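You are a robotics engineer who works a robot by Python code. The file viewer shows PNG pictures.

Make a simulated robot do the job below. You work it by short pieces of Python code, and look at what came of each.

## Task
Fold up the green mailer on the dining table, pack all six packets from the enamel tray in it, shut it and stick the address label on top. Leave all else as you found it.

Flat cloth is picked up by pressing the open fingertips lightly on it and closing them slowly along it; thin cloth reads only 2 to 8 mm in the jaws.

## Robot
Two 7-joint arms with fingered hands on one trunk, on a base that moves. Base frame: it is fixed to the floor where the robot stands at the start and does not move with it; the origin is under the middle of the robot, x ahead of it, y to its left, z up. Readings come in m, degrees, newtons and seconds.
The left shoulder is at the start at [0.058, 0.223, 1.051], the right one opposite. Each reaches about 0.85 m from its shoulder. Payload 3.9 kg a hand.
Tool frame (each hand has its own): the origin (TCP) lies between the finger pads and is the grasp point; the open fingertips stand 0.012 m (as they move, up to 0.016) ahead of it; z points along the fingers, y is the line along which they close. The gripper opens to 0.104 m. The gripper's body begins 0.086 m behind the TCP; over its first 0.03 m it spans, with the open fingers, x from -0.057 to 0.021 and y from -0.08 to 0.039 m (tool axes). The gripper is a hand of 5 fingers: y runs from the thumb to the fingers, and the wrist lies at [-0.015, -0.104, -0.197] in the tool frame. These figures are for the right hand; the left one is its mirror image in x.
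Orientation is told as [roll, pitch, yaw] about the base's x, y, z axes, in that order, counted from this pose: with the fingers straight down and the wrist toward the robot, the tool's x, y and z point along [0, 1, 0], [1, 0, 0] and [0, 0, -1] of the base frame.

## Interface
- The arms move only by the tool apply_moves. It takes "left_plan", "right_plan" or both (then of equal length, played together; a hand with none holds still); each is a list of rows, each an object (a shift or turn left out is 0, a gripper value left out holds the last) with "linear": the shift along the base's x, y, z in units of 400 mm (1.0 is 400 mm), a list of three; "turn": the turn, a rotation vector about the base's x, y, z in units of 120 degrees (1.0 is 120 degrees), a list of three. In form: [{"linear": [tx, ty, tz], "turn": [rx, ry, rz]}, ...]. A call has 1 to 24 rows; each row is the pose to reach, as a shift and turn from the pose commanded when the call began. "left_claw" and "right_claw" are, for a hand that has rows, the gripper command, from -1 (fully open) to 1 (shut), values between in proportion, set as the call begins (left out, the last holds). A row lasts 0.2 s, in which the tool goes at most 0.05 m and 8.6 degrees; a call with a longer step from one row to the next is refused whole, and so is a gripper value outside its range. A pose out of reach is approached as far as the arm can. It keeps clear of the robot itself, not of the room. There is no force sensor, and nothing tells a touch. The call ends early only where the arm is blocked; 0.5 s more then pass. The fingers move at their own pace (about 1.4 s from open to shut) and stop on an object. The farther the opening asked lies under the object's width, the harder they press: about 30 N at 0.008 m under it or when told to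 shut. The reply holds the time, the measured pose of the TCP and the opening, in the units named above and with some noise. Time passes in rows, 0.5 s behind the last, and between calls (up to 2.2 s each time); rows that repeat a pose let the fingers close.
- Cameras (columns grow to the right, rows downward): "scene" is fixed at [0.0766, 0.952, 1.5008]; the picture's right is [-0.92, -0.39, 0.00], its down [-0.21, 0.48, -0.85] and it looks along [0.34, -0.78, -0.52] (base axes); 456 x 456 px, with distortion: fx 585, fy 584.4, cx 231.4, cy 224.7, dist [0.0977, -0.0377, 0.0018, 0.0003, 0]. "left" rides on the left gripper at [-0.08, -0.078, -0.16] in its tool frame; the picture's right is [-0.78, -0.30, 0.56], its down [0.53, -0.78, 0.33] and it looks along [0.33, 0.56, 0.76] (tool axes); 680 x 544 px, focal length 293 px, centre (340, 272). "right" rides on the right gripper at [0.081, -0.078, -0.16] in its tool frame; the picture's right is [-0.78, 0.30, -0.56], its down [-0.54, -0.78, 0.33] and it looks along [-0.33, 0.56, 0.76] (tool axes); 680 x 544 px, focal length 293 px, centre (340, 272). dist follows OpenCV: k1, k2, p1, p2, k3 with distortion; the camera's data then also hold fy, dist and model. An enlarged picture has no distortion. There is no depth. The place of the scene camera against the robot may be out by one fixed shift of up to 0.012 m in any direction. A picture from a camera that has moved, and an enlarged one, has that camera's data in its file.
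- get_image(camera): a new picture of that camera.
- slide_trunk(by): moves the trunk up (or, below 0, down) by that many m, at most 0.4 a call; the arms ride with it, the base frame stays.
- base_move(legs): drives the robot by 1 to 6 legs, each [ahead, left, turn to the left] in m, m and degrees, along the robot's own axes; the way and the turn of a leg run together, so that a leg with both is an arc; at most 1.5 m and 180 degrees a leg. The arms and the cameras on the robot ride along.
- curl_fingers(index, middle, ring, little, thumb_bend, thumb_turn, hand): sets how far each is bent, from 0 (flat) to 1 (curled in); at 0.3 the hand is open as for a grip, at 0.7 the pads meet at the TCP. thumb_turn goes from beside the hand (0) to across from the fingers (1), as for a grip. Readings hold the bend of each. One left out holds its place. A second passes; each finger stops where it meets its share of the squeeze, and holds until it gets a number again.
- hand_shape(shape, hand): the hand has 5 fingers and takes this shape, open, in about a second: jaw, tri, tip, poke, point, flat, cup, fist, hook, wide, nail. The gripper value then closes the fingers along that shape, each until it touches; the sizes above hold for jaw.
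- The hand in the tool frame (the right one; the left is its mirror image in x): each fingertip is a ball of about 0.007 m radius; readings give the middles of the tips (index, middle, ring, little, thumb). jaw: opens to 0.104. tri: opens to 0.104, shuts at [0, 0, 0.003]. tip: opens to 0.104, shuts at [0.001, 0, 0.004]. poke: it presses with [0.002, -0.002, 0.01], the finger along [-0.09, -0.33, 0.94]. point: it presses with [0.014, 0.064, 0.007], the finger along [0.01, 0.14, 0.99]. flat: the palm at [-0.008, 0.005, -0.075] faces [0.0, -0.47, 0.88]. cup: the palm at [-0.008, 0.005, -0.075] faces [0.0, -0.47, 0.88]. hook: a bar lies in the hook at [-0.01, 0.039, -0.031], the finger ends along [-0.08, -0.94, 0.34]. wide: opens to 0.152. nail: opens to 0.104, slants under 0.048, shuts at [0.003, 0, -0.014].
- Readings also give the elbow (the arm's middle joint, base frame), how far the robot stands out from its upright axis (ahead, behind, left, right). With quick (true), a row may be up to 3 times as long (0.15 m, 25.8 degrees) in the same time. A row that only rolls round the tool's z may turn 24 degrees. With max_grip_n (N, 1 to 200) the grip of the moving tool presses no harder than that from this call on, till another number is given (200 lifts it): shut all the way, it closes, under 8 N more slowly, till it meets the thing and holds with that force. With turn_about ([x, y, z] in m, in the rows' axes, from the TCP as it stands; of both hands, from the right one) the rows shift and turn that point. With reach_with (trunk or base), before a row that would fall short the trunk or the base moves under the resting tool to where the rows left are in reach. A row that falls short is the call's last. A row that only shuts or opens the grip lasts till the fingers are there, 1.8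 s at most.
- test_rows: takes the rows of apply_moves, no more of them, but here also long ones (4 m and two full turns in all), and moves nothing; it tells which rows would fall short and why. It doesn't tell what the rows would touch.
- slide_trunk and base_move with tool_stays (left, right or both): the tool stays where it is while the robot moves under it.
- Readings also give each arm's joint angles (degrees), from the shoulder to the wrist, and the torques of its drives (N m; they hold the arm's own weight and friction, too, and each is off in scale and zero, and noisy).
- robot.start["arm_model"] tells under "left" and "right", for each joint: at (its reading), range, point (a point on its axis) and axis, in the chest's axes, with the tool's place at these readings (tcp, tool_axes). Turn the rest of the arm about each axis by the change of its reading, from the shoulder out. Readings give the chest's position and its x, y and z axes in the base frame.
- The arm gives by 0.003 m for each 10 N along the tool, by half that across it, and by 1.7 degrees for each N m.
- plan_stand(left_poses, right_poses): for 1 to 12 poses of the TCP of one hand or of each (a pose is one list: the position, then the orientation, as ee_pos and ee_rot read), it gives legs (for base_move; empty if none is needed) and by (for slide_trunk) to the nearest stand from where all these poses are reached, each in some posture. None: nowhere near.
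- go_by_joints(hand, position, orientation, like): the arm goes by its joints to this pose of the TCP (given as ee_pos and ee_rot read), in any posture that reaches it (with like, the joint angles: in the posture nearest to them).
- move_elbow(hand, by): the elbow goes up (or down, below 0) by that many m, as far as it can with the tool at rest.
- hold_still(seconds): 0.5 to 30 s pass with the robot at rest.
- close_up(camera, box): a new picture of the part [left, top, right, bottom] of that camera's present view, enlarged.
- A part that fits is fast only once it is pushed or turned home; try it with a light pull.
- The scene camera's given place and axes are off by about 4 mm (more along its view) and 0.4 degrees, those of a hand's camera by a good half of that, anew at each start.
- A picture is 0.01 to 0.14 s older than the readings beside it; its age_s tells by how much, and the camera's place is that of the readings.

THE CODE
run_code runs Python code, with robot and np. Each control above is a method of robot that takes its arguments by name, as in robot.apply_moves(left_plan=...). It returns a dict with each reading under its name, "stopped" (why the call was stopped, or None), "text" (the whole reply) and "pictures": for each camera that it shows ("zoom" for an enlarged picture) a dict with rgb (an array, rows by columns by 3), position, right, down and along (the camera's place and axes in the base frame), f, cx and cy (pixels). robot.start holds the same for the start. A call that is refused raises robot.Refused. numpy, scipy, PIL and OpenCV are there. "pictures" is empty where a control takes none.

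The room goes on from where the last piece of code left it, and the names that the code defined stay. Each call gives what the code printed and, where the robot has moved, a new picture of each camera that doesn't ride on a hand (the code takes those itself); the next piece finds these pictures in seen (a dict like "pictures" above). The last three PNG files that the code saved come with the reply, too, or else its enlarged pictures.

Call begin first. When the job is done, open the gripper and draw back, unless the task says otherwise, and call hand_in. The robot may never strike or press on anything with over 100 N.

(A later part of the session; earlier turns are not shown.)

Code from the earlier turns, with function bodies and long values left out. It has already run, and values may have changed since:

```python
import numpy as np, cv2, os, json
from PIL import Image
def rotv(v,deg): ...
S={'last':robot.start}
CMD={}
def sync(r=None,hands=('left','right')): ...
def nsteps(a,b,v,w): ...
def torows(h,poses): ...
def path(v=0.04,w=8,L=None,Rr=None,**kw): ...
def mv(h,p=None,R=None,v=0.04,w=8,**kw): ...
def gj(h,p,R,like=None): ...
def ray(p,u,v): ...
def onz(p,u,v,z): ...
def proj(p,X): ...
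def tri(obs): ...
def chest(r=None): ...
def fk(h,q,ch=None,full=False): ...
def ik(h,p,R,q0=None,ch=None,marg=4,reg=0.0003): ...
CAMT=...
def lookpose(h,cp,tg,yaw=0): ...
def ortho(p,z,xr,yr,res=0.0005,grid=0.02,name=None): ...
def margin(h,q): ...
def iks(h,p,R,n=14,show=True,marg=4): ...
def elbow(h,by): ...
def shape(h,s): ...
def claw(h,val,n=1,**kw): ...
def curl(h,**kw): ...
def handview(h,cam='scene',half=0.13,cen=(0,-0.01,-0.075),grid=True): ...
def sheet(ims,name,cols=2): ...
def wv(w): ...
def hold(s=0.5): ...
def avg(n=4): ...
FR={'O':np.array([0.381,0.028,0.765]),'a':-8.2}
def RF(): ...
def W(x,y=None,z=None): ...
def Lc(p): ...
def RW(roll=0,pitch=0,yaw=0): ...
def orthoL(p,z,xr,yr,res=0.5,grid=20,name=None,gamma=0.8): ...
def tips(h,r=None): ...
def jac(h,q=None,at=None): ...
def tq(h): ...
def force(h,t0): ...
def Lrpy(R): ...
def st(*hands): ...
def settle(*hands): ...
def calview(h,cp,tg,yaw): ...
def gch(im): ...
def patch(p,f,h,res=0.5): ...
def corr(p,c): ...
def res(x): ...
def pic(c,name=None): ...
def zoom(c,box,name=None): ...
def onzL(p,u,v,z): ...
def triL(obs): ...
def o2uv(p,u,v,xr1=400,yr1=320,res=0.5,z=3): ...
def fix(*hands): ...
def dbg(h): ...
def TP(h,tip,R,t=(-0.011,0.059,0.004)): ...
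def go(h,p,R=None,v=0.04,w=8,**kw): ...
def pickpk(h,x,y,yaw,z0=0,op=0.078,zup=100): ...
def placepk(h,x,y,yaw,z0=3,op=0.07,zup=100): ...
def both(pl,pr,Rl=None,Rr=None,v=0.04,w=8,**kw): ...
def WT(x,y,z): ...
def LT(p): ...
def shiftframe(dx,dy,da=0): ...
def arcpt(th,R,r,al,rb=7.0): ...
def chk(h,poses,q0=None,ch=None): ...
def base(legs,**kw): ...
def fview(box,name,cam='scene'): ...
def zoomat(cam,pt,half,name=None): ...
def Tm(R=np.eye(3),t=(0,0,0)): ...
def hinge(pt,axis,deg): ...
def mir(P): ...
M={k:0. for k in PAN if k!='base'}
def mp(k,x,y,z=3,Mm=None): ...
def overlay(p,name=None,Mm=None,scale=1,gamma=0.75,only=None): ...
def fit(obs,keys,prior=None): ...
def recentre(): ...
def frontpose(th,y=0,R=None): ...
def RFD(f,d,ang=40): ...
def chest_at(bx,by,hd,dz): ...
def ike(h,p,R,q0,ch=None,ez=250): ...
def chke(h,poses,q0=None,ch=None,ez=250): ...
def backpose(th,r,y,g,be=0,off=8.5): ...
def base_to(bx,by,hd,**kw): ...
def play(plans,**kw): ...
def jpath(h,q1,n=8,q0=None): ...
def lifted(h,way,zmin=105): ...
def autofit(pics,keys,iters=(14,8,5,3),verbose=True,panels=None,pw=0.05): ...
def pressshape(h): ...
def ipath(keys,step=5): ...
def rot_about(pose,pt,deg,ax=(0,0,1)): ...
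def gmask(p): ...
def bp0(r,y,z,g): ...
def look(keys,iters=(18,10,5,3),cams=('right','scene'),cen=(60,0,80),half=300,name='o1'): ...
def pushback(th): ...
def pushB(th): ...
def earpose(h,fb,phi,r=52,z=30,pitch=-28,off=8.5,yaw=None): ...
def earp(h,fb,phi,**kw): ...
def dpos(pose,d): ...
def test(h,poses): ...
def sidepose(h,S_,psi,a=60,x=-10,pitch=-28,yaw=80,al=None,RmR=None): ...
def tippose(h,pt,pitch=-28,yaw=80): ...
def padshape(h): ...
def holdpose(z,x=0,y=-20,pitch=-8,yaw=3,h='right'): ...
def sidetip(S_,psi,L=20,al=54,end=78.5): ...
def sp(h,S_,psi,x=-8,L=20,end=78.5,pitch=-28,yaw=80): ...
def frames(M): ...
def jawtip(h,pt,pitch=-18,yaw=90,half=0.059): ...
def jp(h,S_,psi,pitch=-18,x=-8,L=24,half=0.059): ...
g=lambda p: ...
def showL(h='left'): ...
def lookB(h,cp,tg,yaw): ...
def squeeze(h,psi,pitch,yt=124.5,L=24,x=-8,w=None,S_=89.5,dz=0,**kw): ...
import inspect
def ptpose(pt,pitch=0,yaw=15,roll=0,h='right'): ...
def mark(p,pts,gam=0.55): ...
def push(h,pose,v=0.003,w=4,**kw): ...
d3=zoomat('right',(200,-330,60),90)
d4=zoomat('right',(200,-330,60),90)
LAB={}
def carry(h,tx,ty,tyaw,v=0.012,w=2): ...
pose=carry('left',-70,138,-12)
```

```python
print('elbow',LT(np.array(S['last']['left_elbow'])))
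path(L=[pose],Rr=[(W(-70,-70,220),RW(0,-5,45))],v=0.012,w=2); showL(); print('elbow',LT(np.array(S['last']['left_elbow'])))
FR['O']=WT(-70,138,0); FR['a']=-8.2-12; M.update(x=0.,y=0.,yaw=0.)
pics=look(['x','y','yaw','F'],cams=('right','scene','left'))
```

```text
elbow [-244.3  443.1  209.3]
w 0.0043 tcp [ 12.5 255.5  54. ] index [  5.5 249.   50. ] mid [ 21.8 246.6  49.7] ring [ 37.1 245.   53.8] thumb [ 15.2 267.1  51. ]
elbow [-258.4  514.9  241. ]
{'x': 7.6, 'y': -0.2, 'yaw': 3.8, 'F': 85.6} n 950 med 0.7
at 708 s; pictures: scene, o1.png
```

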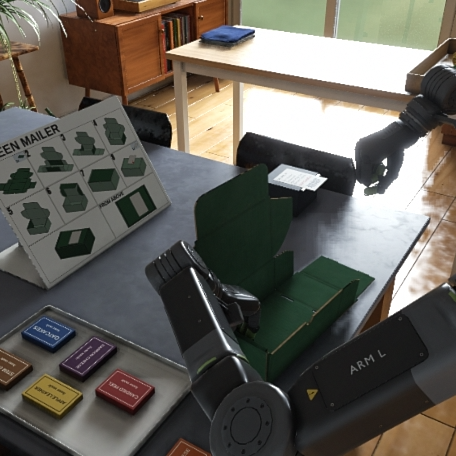

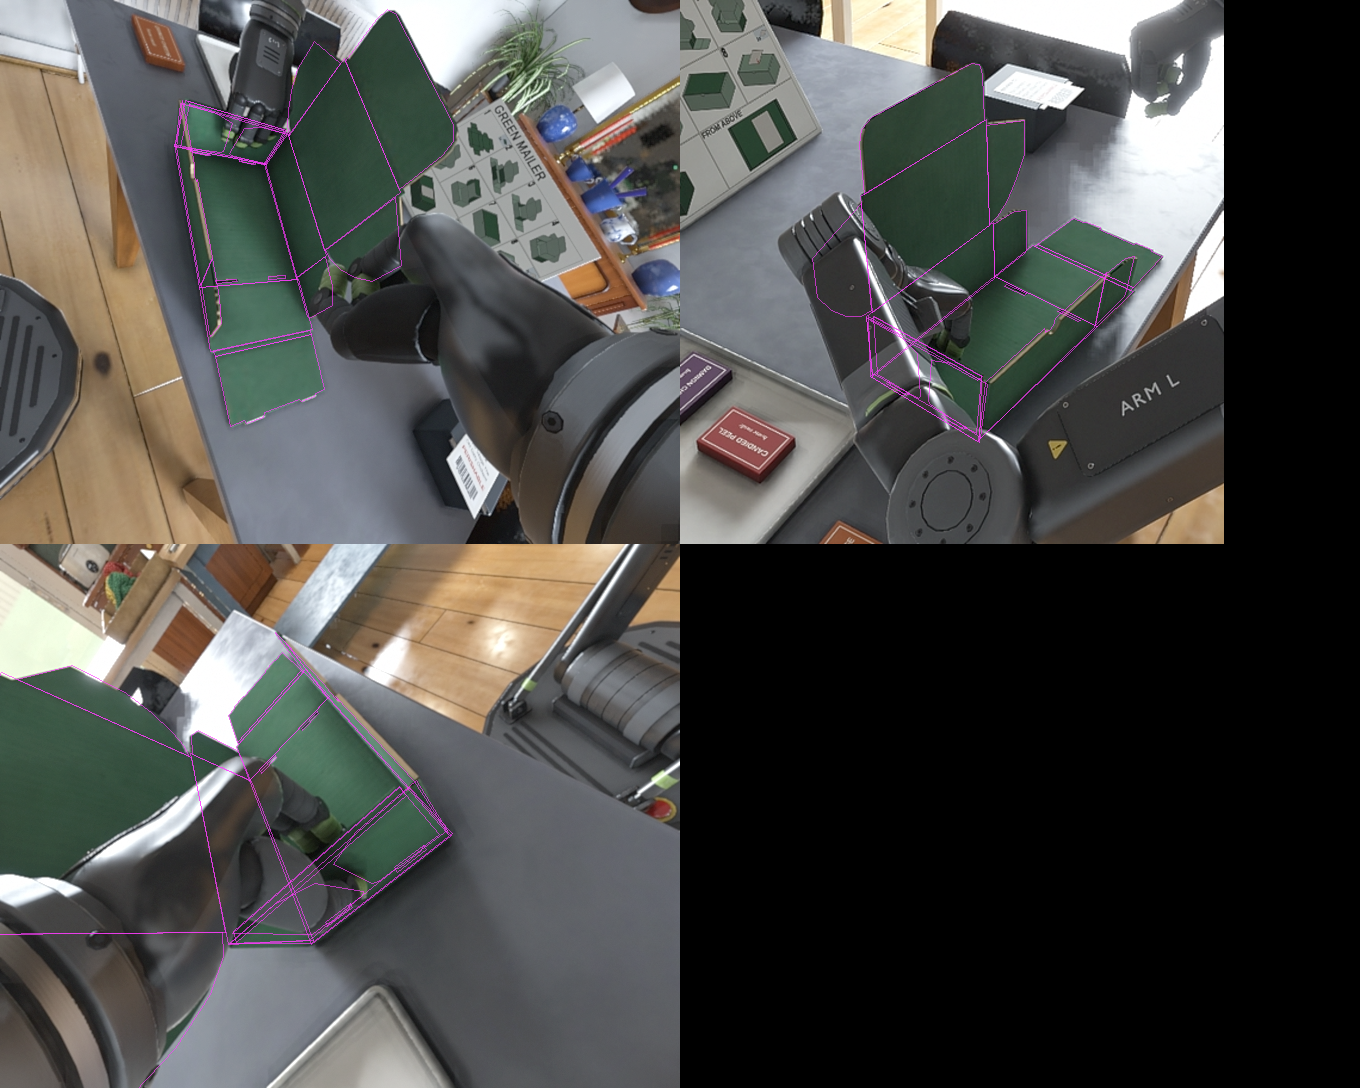

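```python
claw('left',wv(0.05),n=3,max_grip_n=200)
path(L=[dpos(CMD['left'],(-5,0,95))],v=0.02)
pics=look(['x','y','yaw','F','B'],cams=('right','scene','left')); recentre()
z1=zoomat('right',(0,106,10),75); Image.fromarray(g(z1)).save('o2.png')
x,y,h=S['last']['robot x, y, heading']; print(Lc([x,y,0]),h-FR['a'],LT(W(-400,-130,0)))
```

```text
{'x': 7.2, 'y': 1.1, 'yaw': 3.8, 'F': 86.0, 'B': 85.5} n 977 med 0.94
frame in table coords [-62.7 137.6   0. ] -8.246644281998773
[-464.3  -73.5 -760.5] -6.453355718001227 [-477.2   66.3    0. ]
at 712 s; pictures: scene, o1.png, o2.png
```

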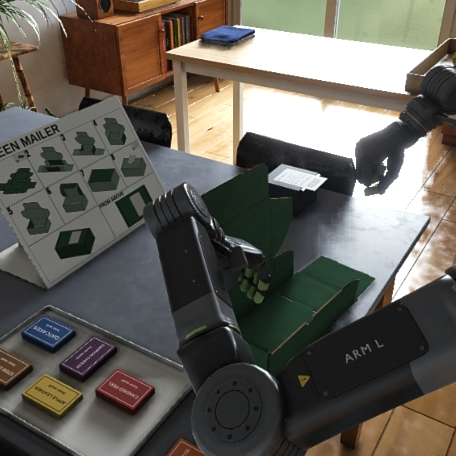

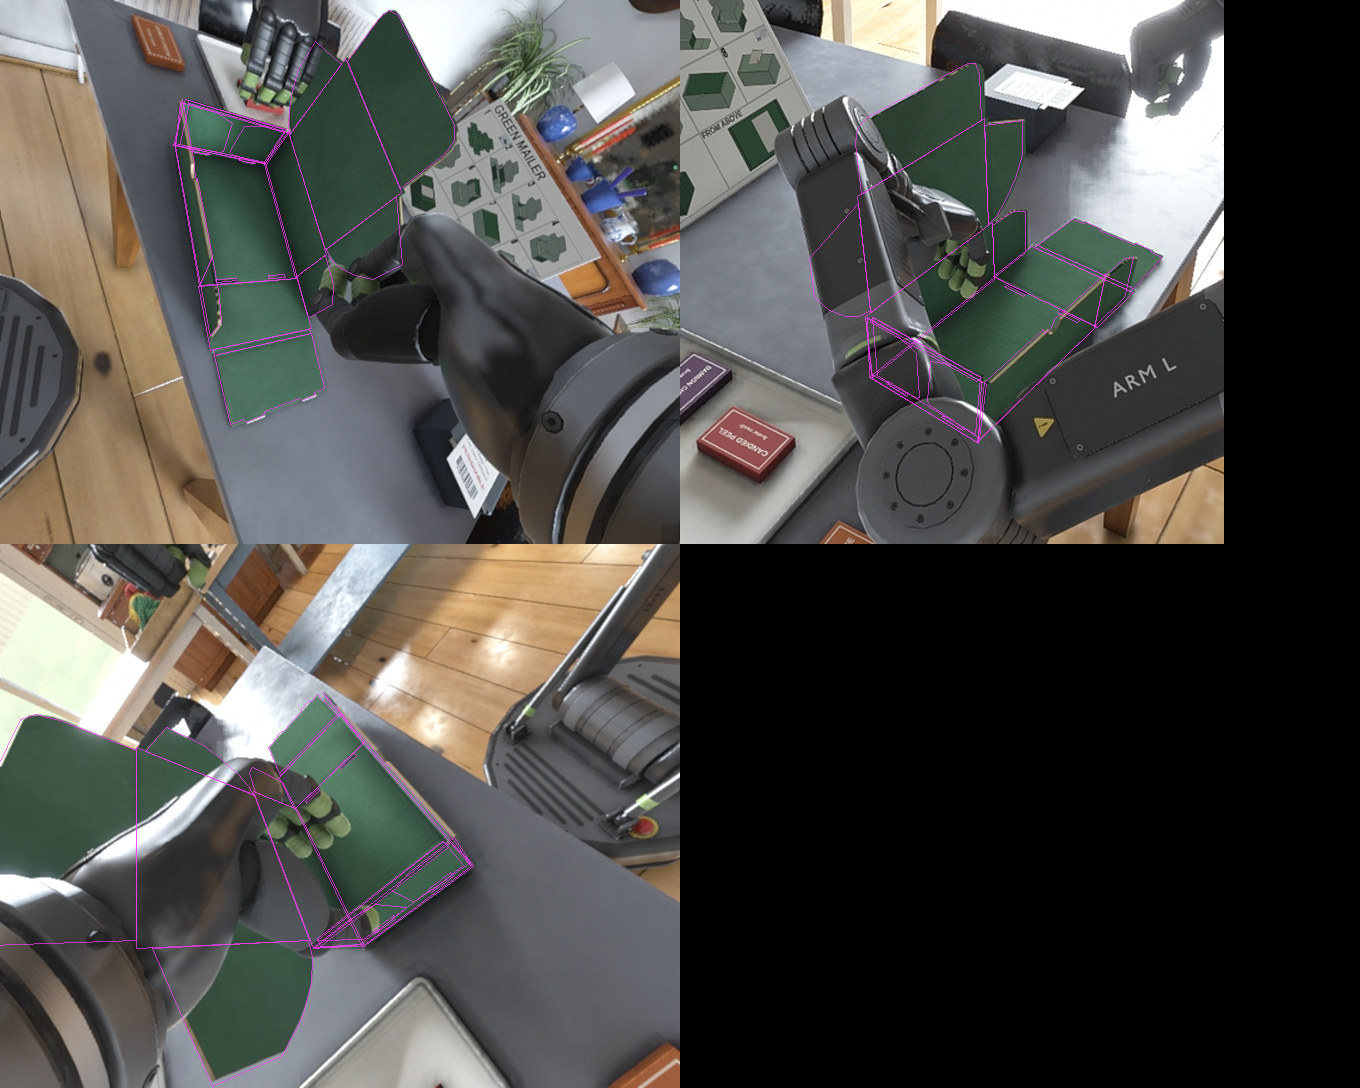

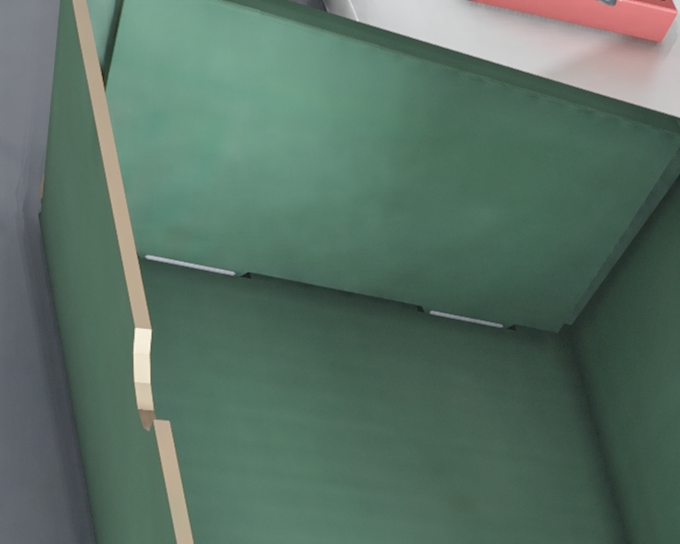

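```python
path(L=[(W(-40,60,150),RW(0,-8,-30))],Rr=[(W(0,-240,170),RW(0,-15,70))],v=0.035)
base_to(-400,-130,16,tool_stays='both'); st()
print(LT(np.array(S['last']['left_elbow'])),LT(np.array(S['last']['right_elbow'])))
padshape('left'); shape('right','point')
print(tips('left')); print(Lc(holdpose(0,0,20,-8,h='left')[0]))
pics=look(['x','y','yaw','F','B'],cams=('right','scene','left'))
```

```text
base [-0.0863, 0.1618, -0.9] None chest [-421.9 -136.5  434.1]
L tcp [-39.   57.9 152.2] rpy [  0.3  -7.8 -30.4] err [0. 0. 0.] w 0.0483 bend [0.51, 0.51, 0.51, 0.51, 0.51, 1.0] q [ 32  38 -40 127  45 -72  12]
R tcp [  -1.9 -244.9  171.4] rpy [  0.  -15.   69.7] err [0. 0. 0.] w 0.0002 bend [1.0, 1.0, 1.0, 1.0, 0.86, 0.85] q [ 73  85 -92 130  89 -24 -17]
[-370.5  499.1  212.4] [-345.5 -470.2  417.6]
[[-0.0053, 0.0389, 0.0042], [0.0108, 0.0378, 0.0038], [0.028, 0.0405, 0.0002], [0.0481, 0.0422, -0.0126], [-0.1075, -0.0464, -0.0898]]
[[  -7.6   34.9  152.4]
 [   0.6   49.1  153.1]
 [  11.1   62.9  157.1]
 [  21.2   80.2  170.1]
 [-142.5   -4.8  233.6]]
[-39.3  19.1  -1.5]
{'x': 0.3, 'y': -3.2, 'yaw': -0.1, 'F': 87.2, 'B': 86.3} n 1080 med 0.75
at 731 s; pictures: scene, o1.png
```

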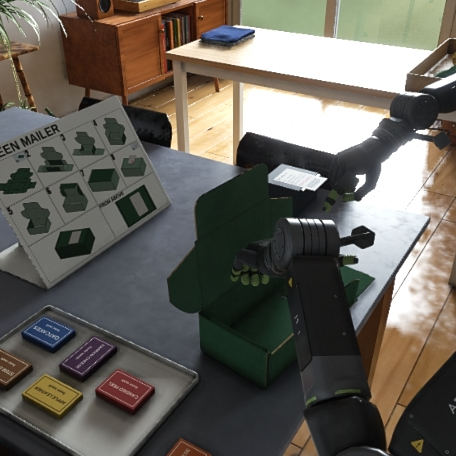

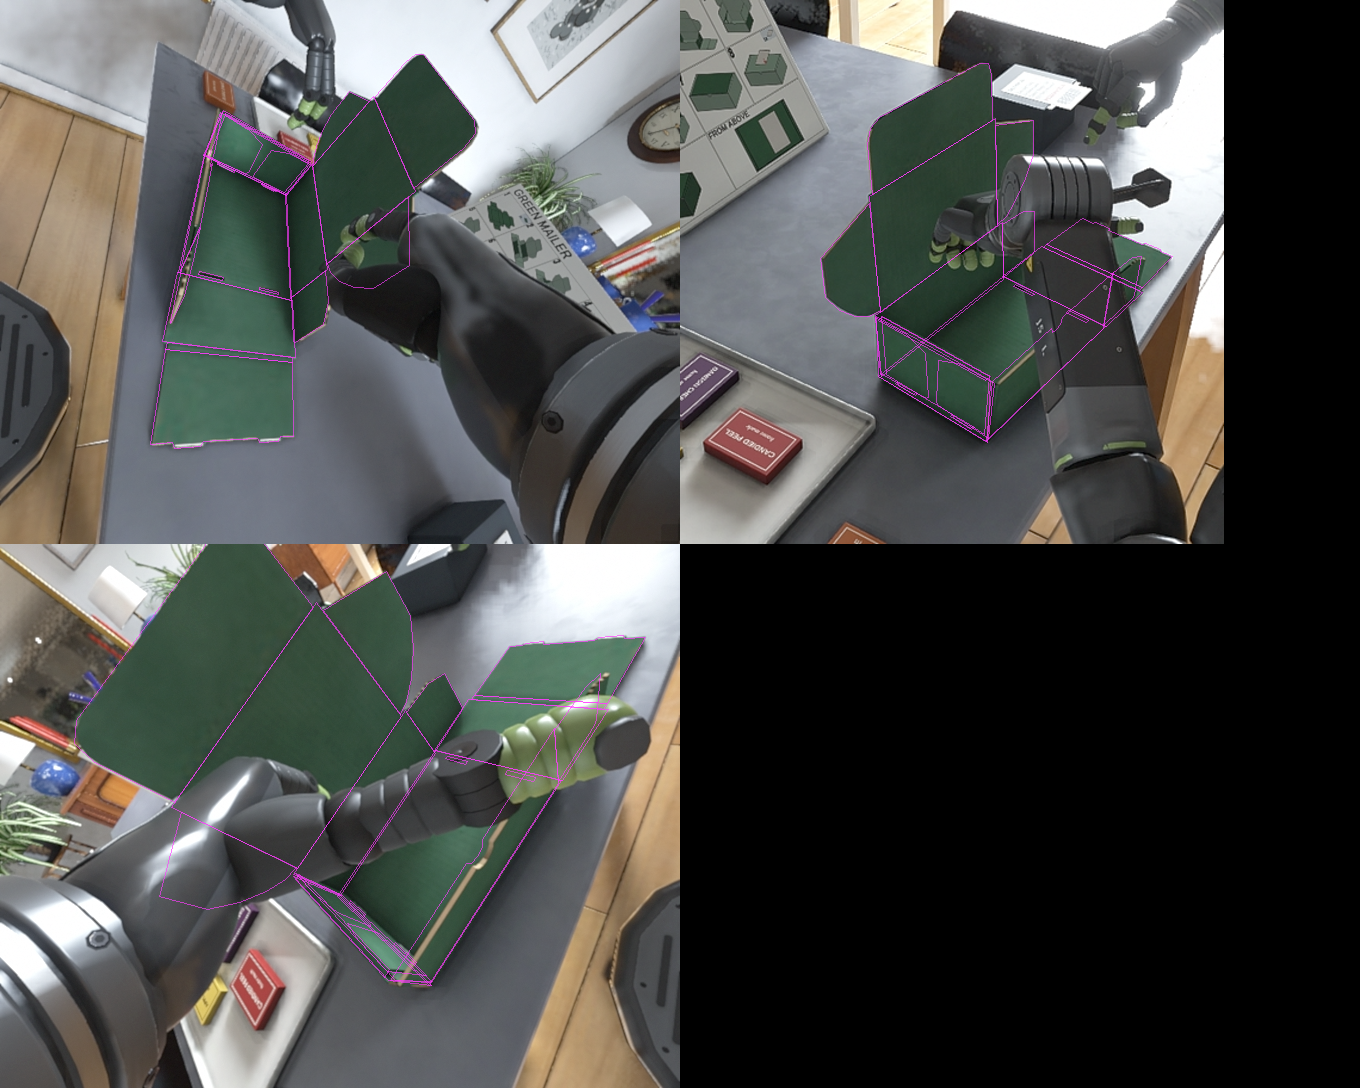

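```python
elbow('right',-0.13); st('right')
pics=look(['x','y','yaw','F','B'],cams=('right','left')); recentre()
path(L=[holdpose(120,5,20,-10,h='left')],v=0.03); path(L=[holdpose(25,5,20,-10,h='left')],v=0.02); fix('left'); tl0=tq('left'); print(tips('left'))
for z in (8,3,0):
    path(L=[holdpose(z,5,20,-10,h='left')],v=0.005); print(z,tips('left')[:3,2],force('left',tl0))
pics=look(['x','y','yaw','F','B'],cams=('right','scene','left'))
```

```text
right [72.9, 85.2, -92.3, 130.1, 89.2, -24.0, -17.4] [-0.0283, -0.3901, 1.1781]
R tcp [  -1.9 -245.   171.3] rpy [  0.  -15.   69.7] err [ 0.  -0.1 -0.1] w 0.0959 bend [0.29, 1.0, 1.0, 1.0, 0.98, 0.87] q [ 73  85 -92 130  89 -24 -17]
{'x': 0.4, 'y': -3.1, 'yaw': -0.1, 'F': 87.2, 'B': 86.0} n 781 med 0.76
frame in table coords [-62.8 134.5   0. ] -8.372535681225315
[[   2.2   11.9   23.8]
 [   3.    28.2   24.5]
 [   6.    45.3   28.5]
 [   6.5   65.3   41.5]
 [-102.4  -84.8  101.6]]
8 [10.7 11.3 15.4] [-0.8  1.   2.8]
3 [ 9.3 10.6 14. ] [-0.2  2.5  8.3]
0 [10.9 11.4 15.5] [-1.6 -0.4 16.5]
{'x': -0.1, 'y': 0.0, 'yaw': 0.2, 'F': 81.4, 'B': 86.3} n 934 med 0.73
at 739 s; pictures: scene, o1.png
```

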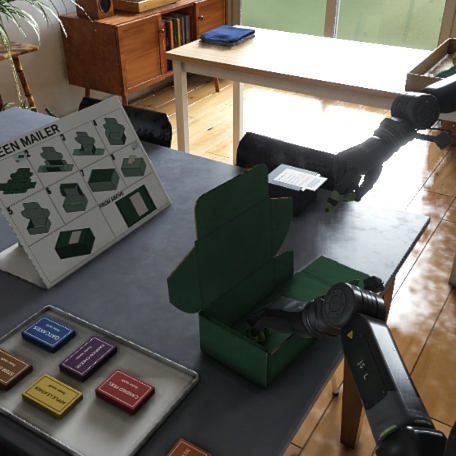

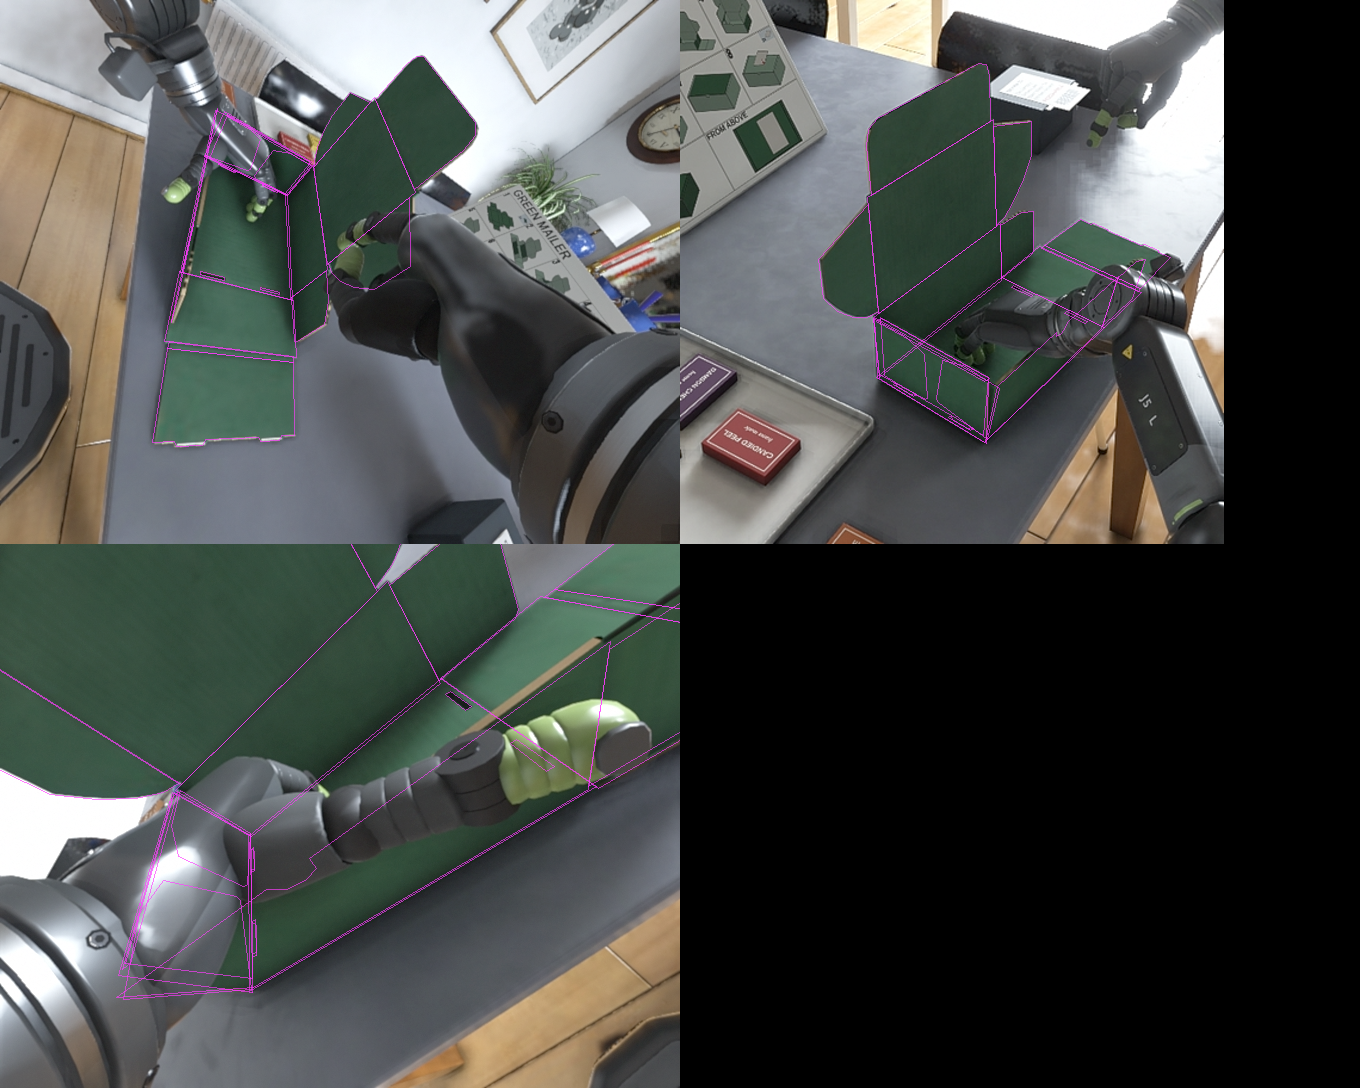

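```python
M['F']=86.
print(S['last']['text'].split('\n')[0][:300])
p0=earp('right',-1,-12)
chk('right',[dpos(p0,(0,-10,110)),p0]+[earp('right',-1,p) for p in (30,70,128)])
path(Rr=[dpos(p0,(0,-30,120))],v=0.03); st('right'); print(Lc(np.array(S['last']['right_elbow'])))
r=robot.move_elbow(hand='right',by=-0.1); S['last']=r; print(r['text'].split('\n')[0][:300]); st('right'); print(Lc(np.array(S['last']['right_elbow'])))
```

```text
time_s: 738.9
   [-102.2 -234.6  129.9] [ 108.   82. -143.  140.   53.  -20.   15.] 4 0.0154 elbow [-183.6 -632.5  435.5]
   [-102.2 -224.6   19.9] [  61.   72. -114.  130.    3.  -21.   52.] 14 0.0 elbow [-150.6 -605.6  366.9]
   [ -64.4 -224.8   19.9] [  70.   70. -119.  124.   11.  -16.   49.] 20 0.0 elbow [-133.7 -596.1  377.5]
   [ -37.1 -201.3   19.9] [  74.   64. -120.  120.   16.  -16.   49.] 24 0.0 elbow [-107.  -573.3  376.3]
   [ -36.8 -150.2   19.9] [  71.   56. -116.  119.   16.  -23.   53.] 25 0.0 elbow [ -79.5 -537.7  357.1]
R tcp [ -90.5 -253.7  141. ] rpy [ 0.  -8.9 69.9] err [11.7  0.9  1.1] w 0.0959 bend [0.29, 1.0, 1.0, 1.0, 0.98, 0.87] q [ 66  91 -96 144  58 -26   7]
[-219.1 -647.8  421.7]
time_s: 741.7
R tcp [ -89.2 -254.   140.9] rpy [ 0.  -8.9 69.9] err [12.9  0.6  1. ] w 0.0959 bend [0.29, 1.0, 1.0, 1.0, 0.98, 0.87] q [ 66  91 -96 144  58 -26   7]
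[-219.1 -647.8  421.7]
at 742 s; pictures: scene
```

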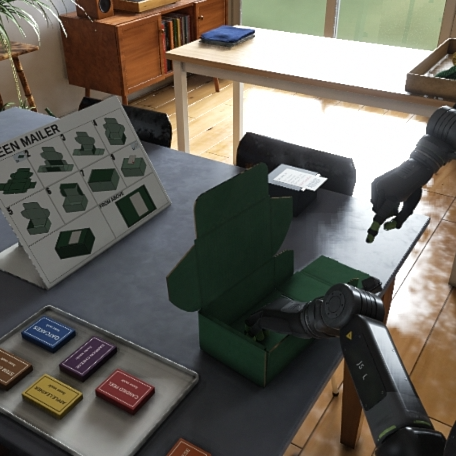

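```python
sync(hands=['right'])
path(Rr=[dpos(p0,(4,-36,60)),dpos(p0,(0,-36,5))],v=0.02); st('right')
r=robot.move_elbow(hand='right',by=-0.08); S['last']=r; st('right'); print(Lc(np.array(S['last']['right_elbow'])))
fix('right'); path(Rr=[p0],v=0.015); fix('right'); print(tips('right'))
pics=look([],cams=('right','scene','left'))
```

```text
R tcp [-106.8 -258.9   23.6] rpy [-0.1 -8.1 70.4] err [-4.6  1.7 -1.3] w 0.0959 bend [0.29, 1.0, 1.0, 1.0, 0.98, 0.87] q [ 46  80 -98 131  15 -16  36]
R tcp [-104.9 -259.6   24.9] rpy [-0.1 -8.1 70.4] err [-2.7  1.  -0. ] w 0.0959 bend [0.29, 1.0, 1.0, 1.0, 0.98, 0.87] q [-24  65 -18 131  55 -32 -17]
[-285.2 -632.4  294.5]
[[ -93.6 -162.8   28.1]
 [ -98.2 -243.5   74.7]
 [ -86.1 -252.7   80.2]
 [ -73.9 -257.    83.3]
 [-109.9 -194.6   50.7]]
at 750 s; pictures: scene, o1.png
```

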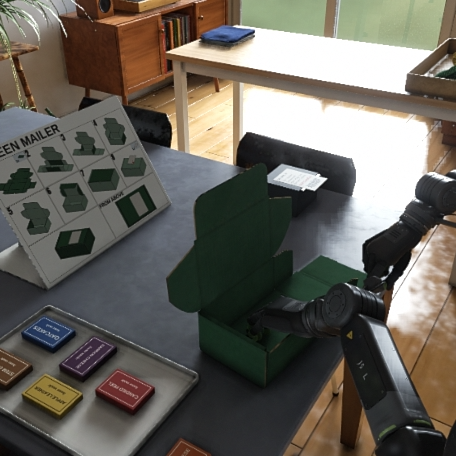

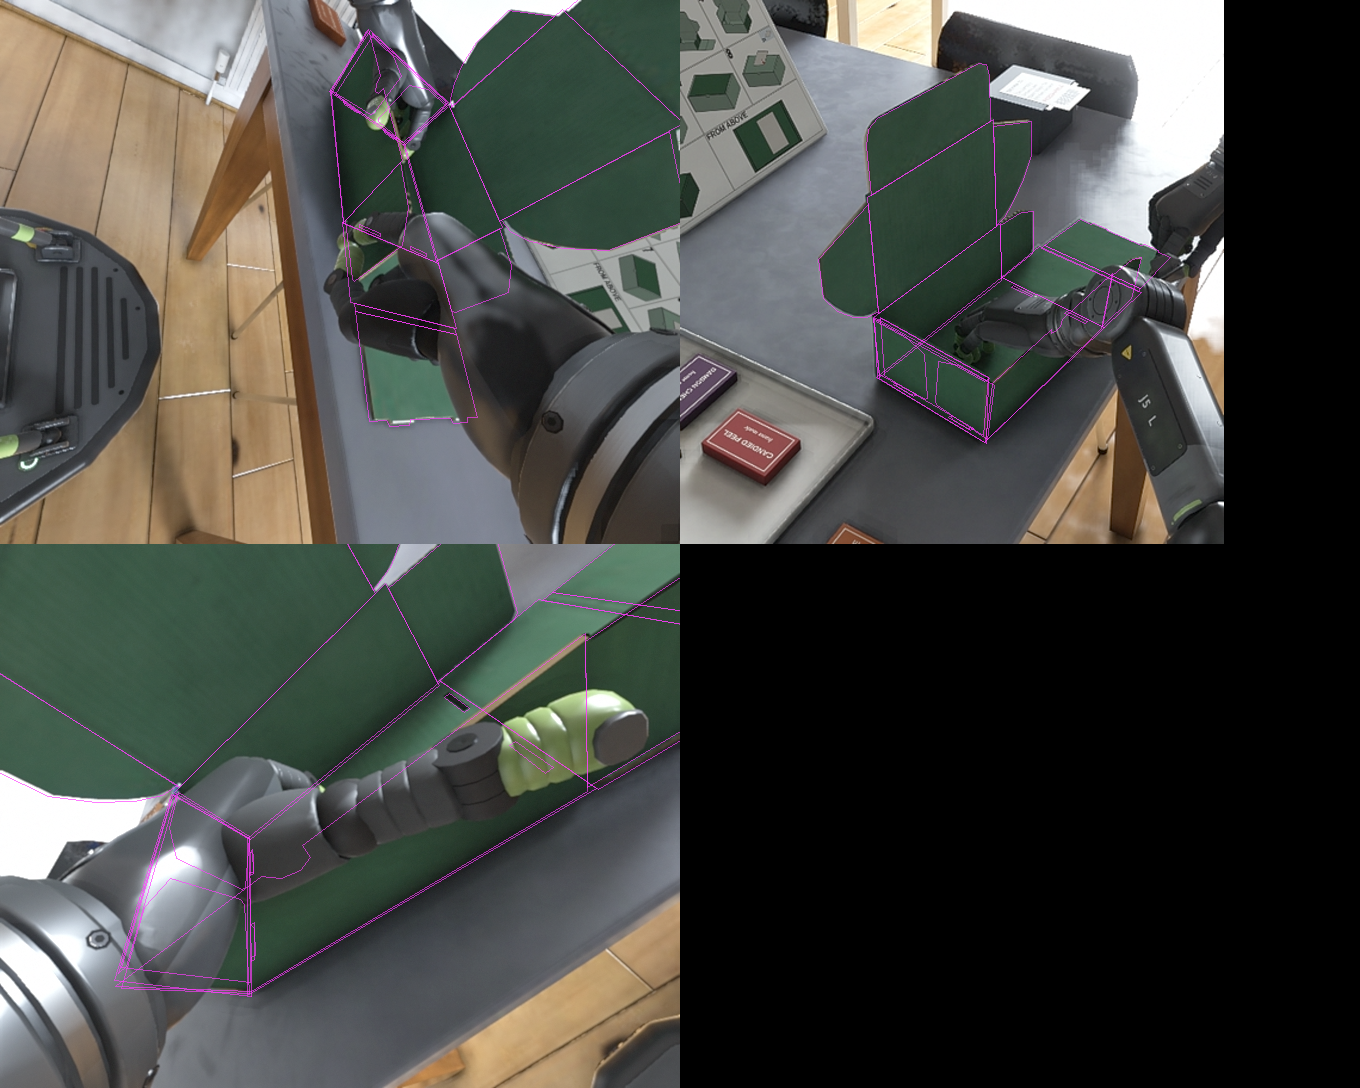

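```python
play({'right':[earp('right',-1,p) for p in np.linspace(-8,60,14)]}); M['eFR']=60.
print(tips('right')[0],force('left',tl0))
pics=look(['x','y','yaw','eFR'],cams=('right','scene','left'))
```

```text
[ -33.3 -146.6   32.3] [ 5.1 -4.1 12.5]
{'x': 1.8, 'y': 0.4, 'yaw': 0.2, 'eFR': 54.2} n 759 med 0.92
at 753 s; pictures: scene, o1.png
```

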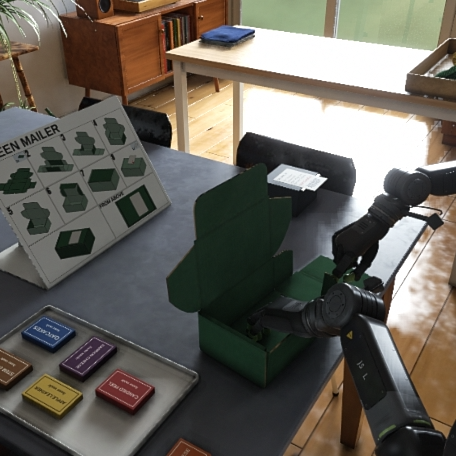

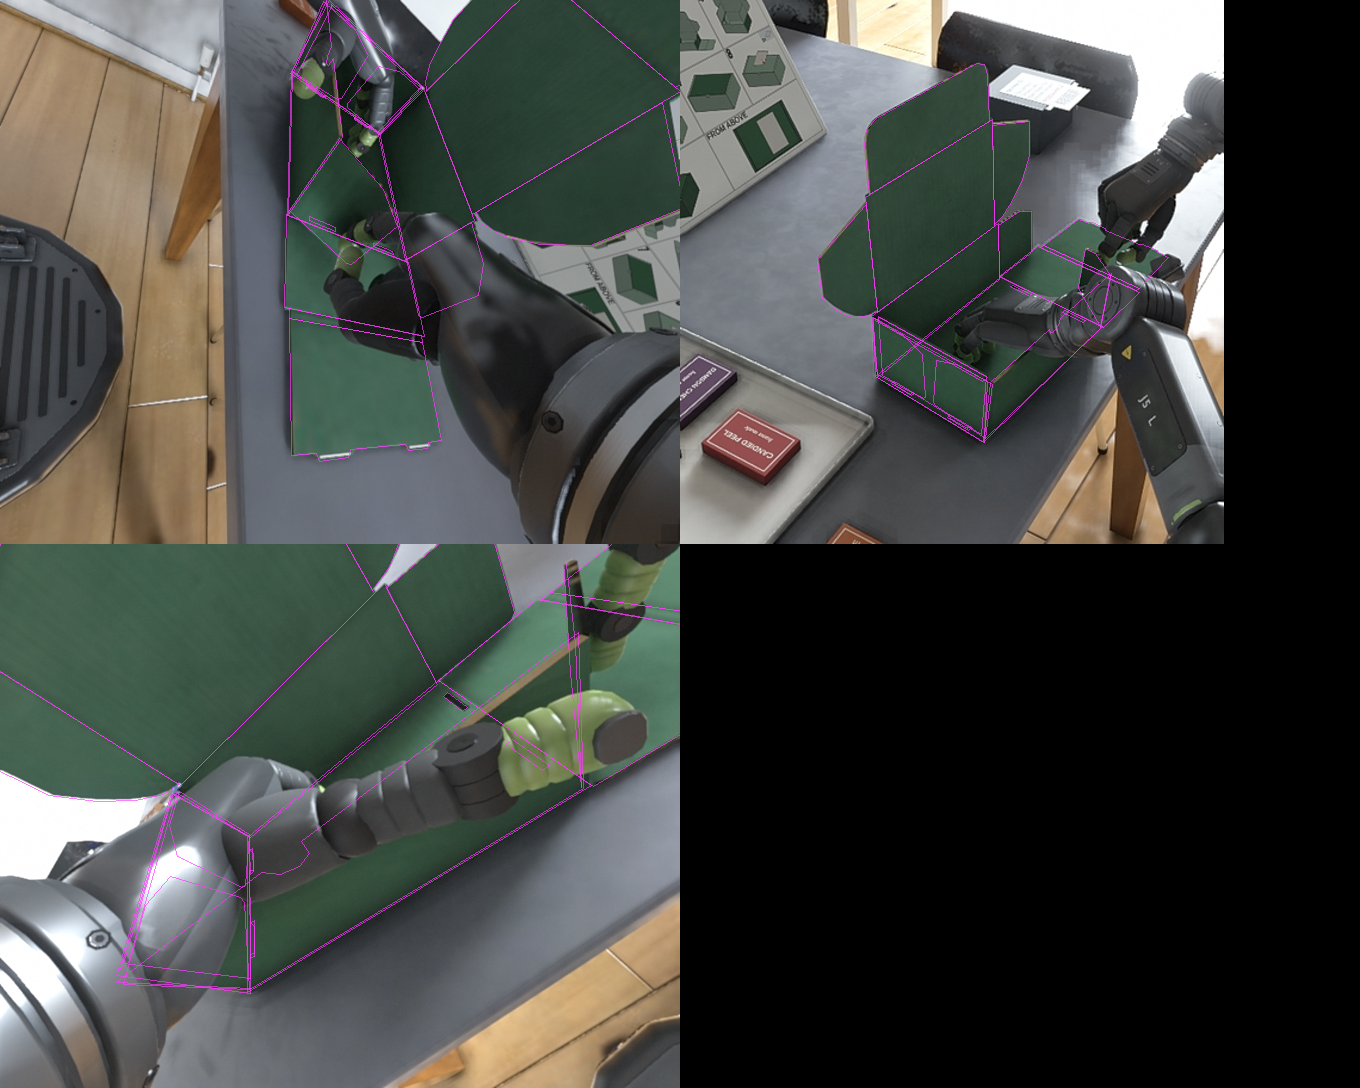

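```python
play({'right':[earp('right',-1,p) for p in np.linspace(65,132,14)]}); M['eFR']=128.
print(tips('right')[0],force('left',tl0))
pics=look(['x','y','yaw','eFR'],cams=('right','left'),name='o2')
play({'right':[earp('right',-1,p) for p in np.linspace(126,62,10)]}); M['eFR']=85.
pics=look(['x','y','yaw','eFR','F'],cams=('right','left'))
```

```text
[-29.2 -86.8  30.2] [ 4.1 -2.3 13.4]
{'x': 1.8, 'y': 1.0, 'yaw': -0.2, 'eFR': 128.0} n 319 med 0.88
{'x': 1.8, 'y': 1.9, 'yaw': -0.3, 'eFR': 81.1, 'F': 85.4} n 382 med 0.99
at 759 s; pictures: scene, o2.png, o1.png
```

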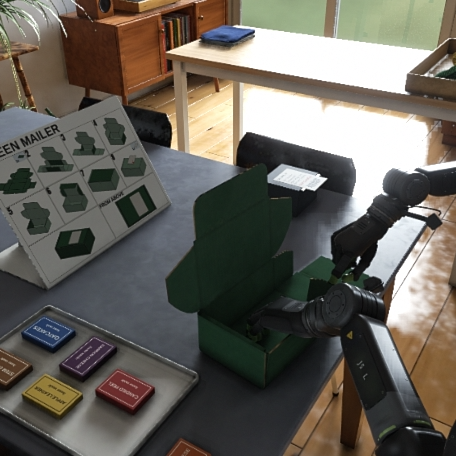

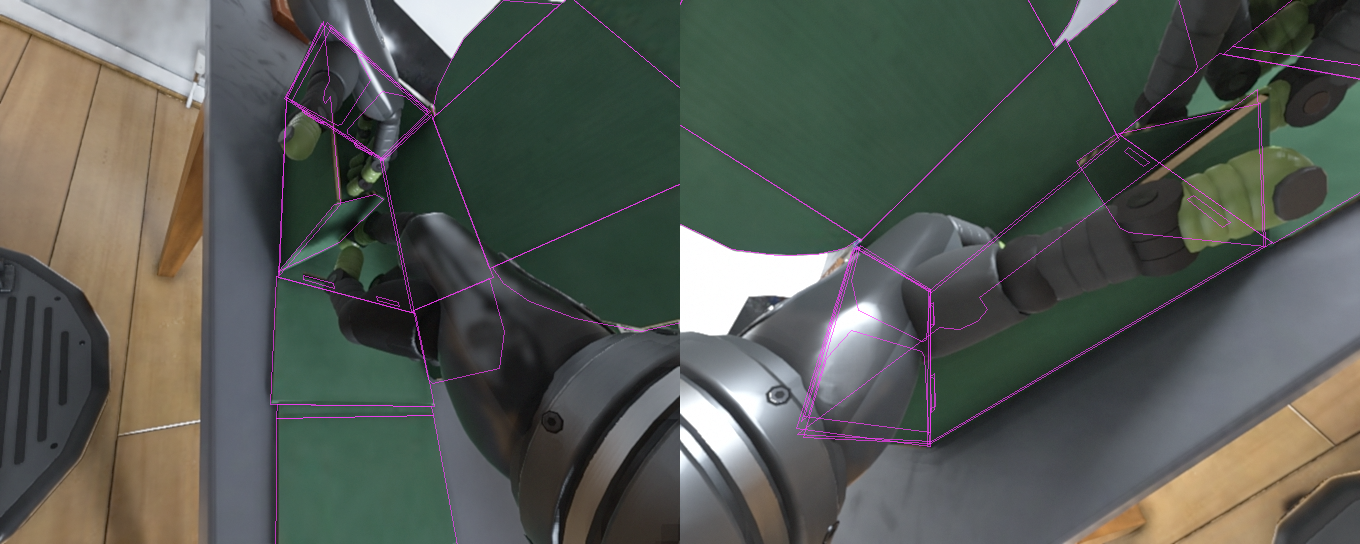

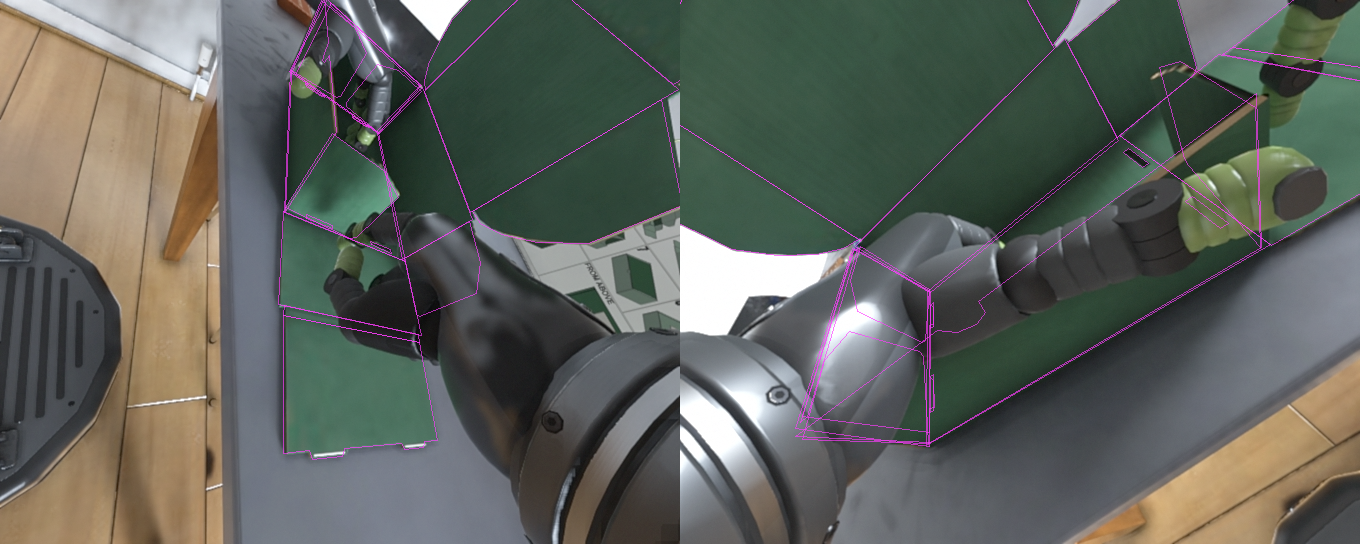

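```python
recentre()
def eb(p): return earp('right',1,p,pitch=np.interp(p,[20,100],[-15,-8]),yaw=np.interp(p,[0,60,135],[96,82,60]))
cur=CMD['right']; p0=eb(-10)
way=[dpos(cur,(0,-55,0)),dpos(p0,(0,-36,5)),p0]+[eb(p) for p in (20,60,100,132)]
q=np.array(S['last']['right_joint angles'])
for p,R in way:
    q,e=ike('right',p,R,q,None,280); pts=fk('right',q,full=True)[2]
    print(Lc(p),np.round(q),round(e,4),'table: wrist',LT(pts[5]).round(),'elbow',LT(pts[3]).round(),'cam',LT(p+R@CAMT['right'][0]).round(),'body',LT(p+R@[-0.058,-0.02,-0.1]).round())
```

```text
frame in table coords [-60.7 136.2   0. ] -8.64630545775158
[ -41.9 -264.6   19.9] [ -8.  64. -24. 120.  69. -35. -27.] 0.0 table: wrist [-191. -241.  201.] elbow [-405. -441.  280.] cam [-260. -168.  168.] body [-107. -176.  116.]
[ 111.8 -256.8   17.1] [ 43.  52. -59.  71. 122. -60. -90.] 0.0 table: wrist [  19. -287.  181.] elbow [-252. -378.  280.] cam [ -75. -248.  152.] body [  67. -182.  108.]
[ 111.8 -220.8   12.1] [ 47.  49. -65.  71. 123. -55. -87.] 0.0 table: wrist [  25. -252.  176.] elbow [-237. -364.  280.] cam [ -70. -212.  146.] body [  72. -147.  104.]
[  79.6 -224.3   12.1] [ 40.  55. -62.  83. 119. -47. -80.] 0.0 table: wrist [ -20. -250.  176.] elbow [-268. -390.  280.] cam [-111. -203.  146.] body [  36. -150.  104.]
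[  38.1 -208.6   16. ] [ 32.  59. -58. 100.  96. -36. -52.] 0.0 table: wrist [ -81. -216.  188.] elbow [-297. -407.  280.] cam [-163. -156.  157.] body [ -10. -130.  110.]
[  12.6 -174.9   19.9] [ 35.  58. -66. 111.  58. -32.  -5.] 0.0 table: wrist [-124. -161.  201.] elbow [-288. -403.  280.] cam [-193.  -88.  168.] body [-40. -96. 116.]
[  10.4 -144.8   19.9] [ 42.  54. -77. 114.  33. -35.  28.] 0.0 table: wrist [-140. -121.  201.] elbow [-264. -386.  280.] cam [-197.  -38.  168.] body [-47. -71. 116.]
at 759 s; pictures: none, as the robot has not moved
```

```python
path(Rr=way[:2],v=0.025); fix('right'); print(tips('right')[[0,4]])
path(Rr=[p0],v=0.012); print(tips('right')[[0,4]]); st('right')
pics=look([],cams=('right','scene','left'))
```

```text
[[  92.8 -198.9   33.7]
 [  93.  -235.5   52.3]]
[[  93.7 -162.    28.4]
 [  93.9 -198.7   47.1]]
R tcp [ 114.3 -219.9   12.7] rpy [  0.1 -14.7  96. ] err [2.4 1.  0.6] w 0.0959 bend [0.29, 1.0, 1.0, 1.0, 0.98, 0.87] q [ 32  40 -33  72  98 -70 -80]
at 763 s; pictures: scene, o1.png
```

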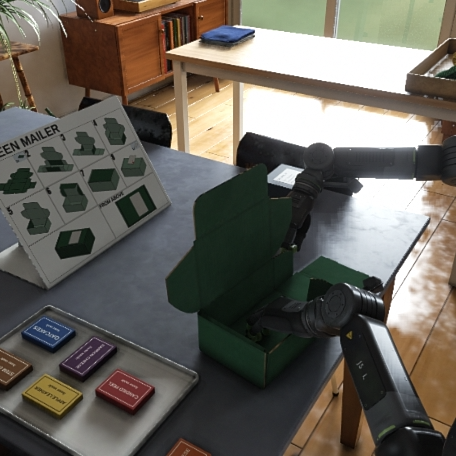

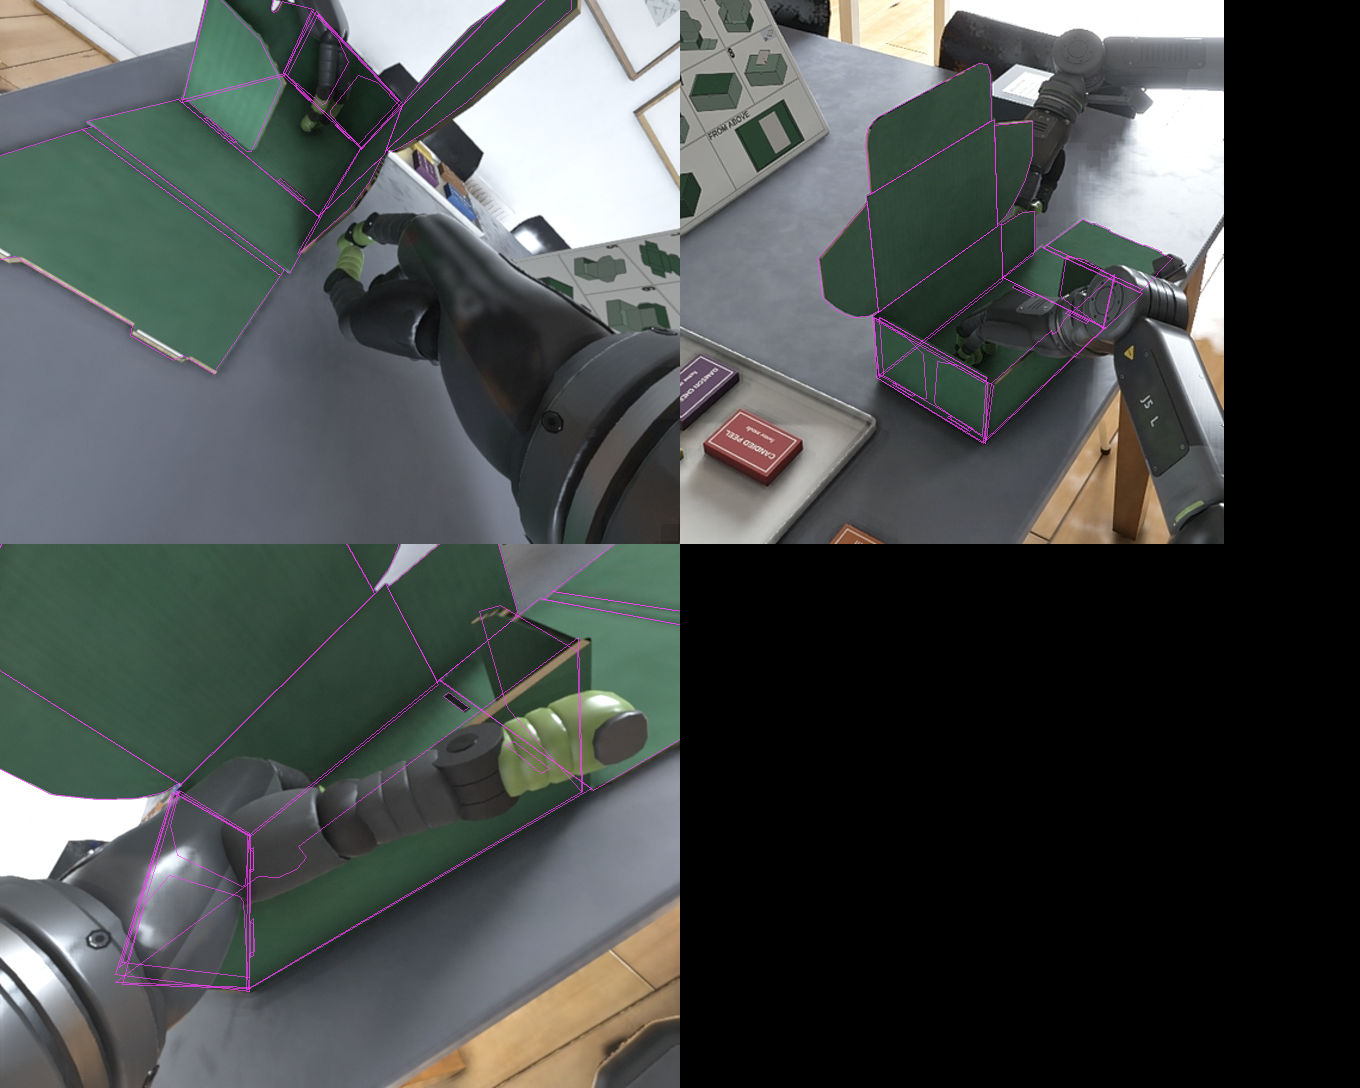

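```python
play({'right':[eb(p) for p in np.linspace(-5,70,15)]}); M['eBR']=68.
print(tips('right')[0],force('left',tl0),Lc(np.array(S['last']['right_elbow'])))
pics=look(['x','y','yaw','eBR','B'],cams=('right','scene','left'))
```

```text
[  32.1 -137.4   31.4] [ 5.3 -2.  12.3] [-192.4 -553.1  224.7]
{'x': 0.4, 'y': -0.4, 'yaw': 0.2, 'eBR': 67.6, 'B': 86.5} n 693 med 0.98
at 767 s; pictures: scene, o1.png
```

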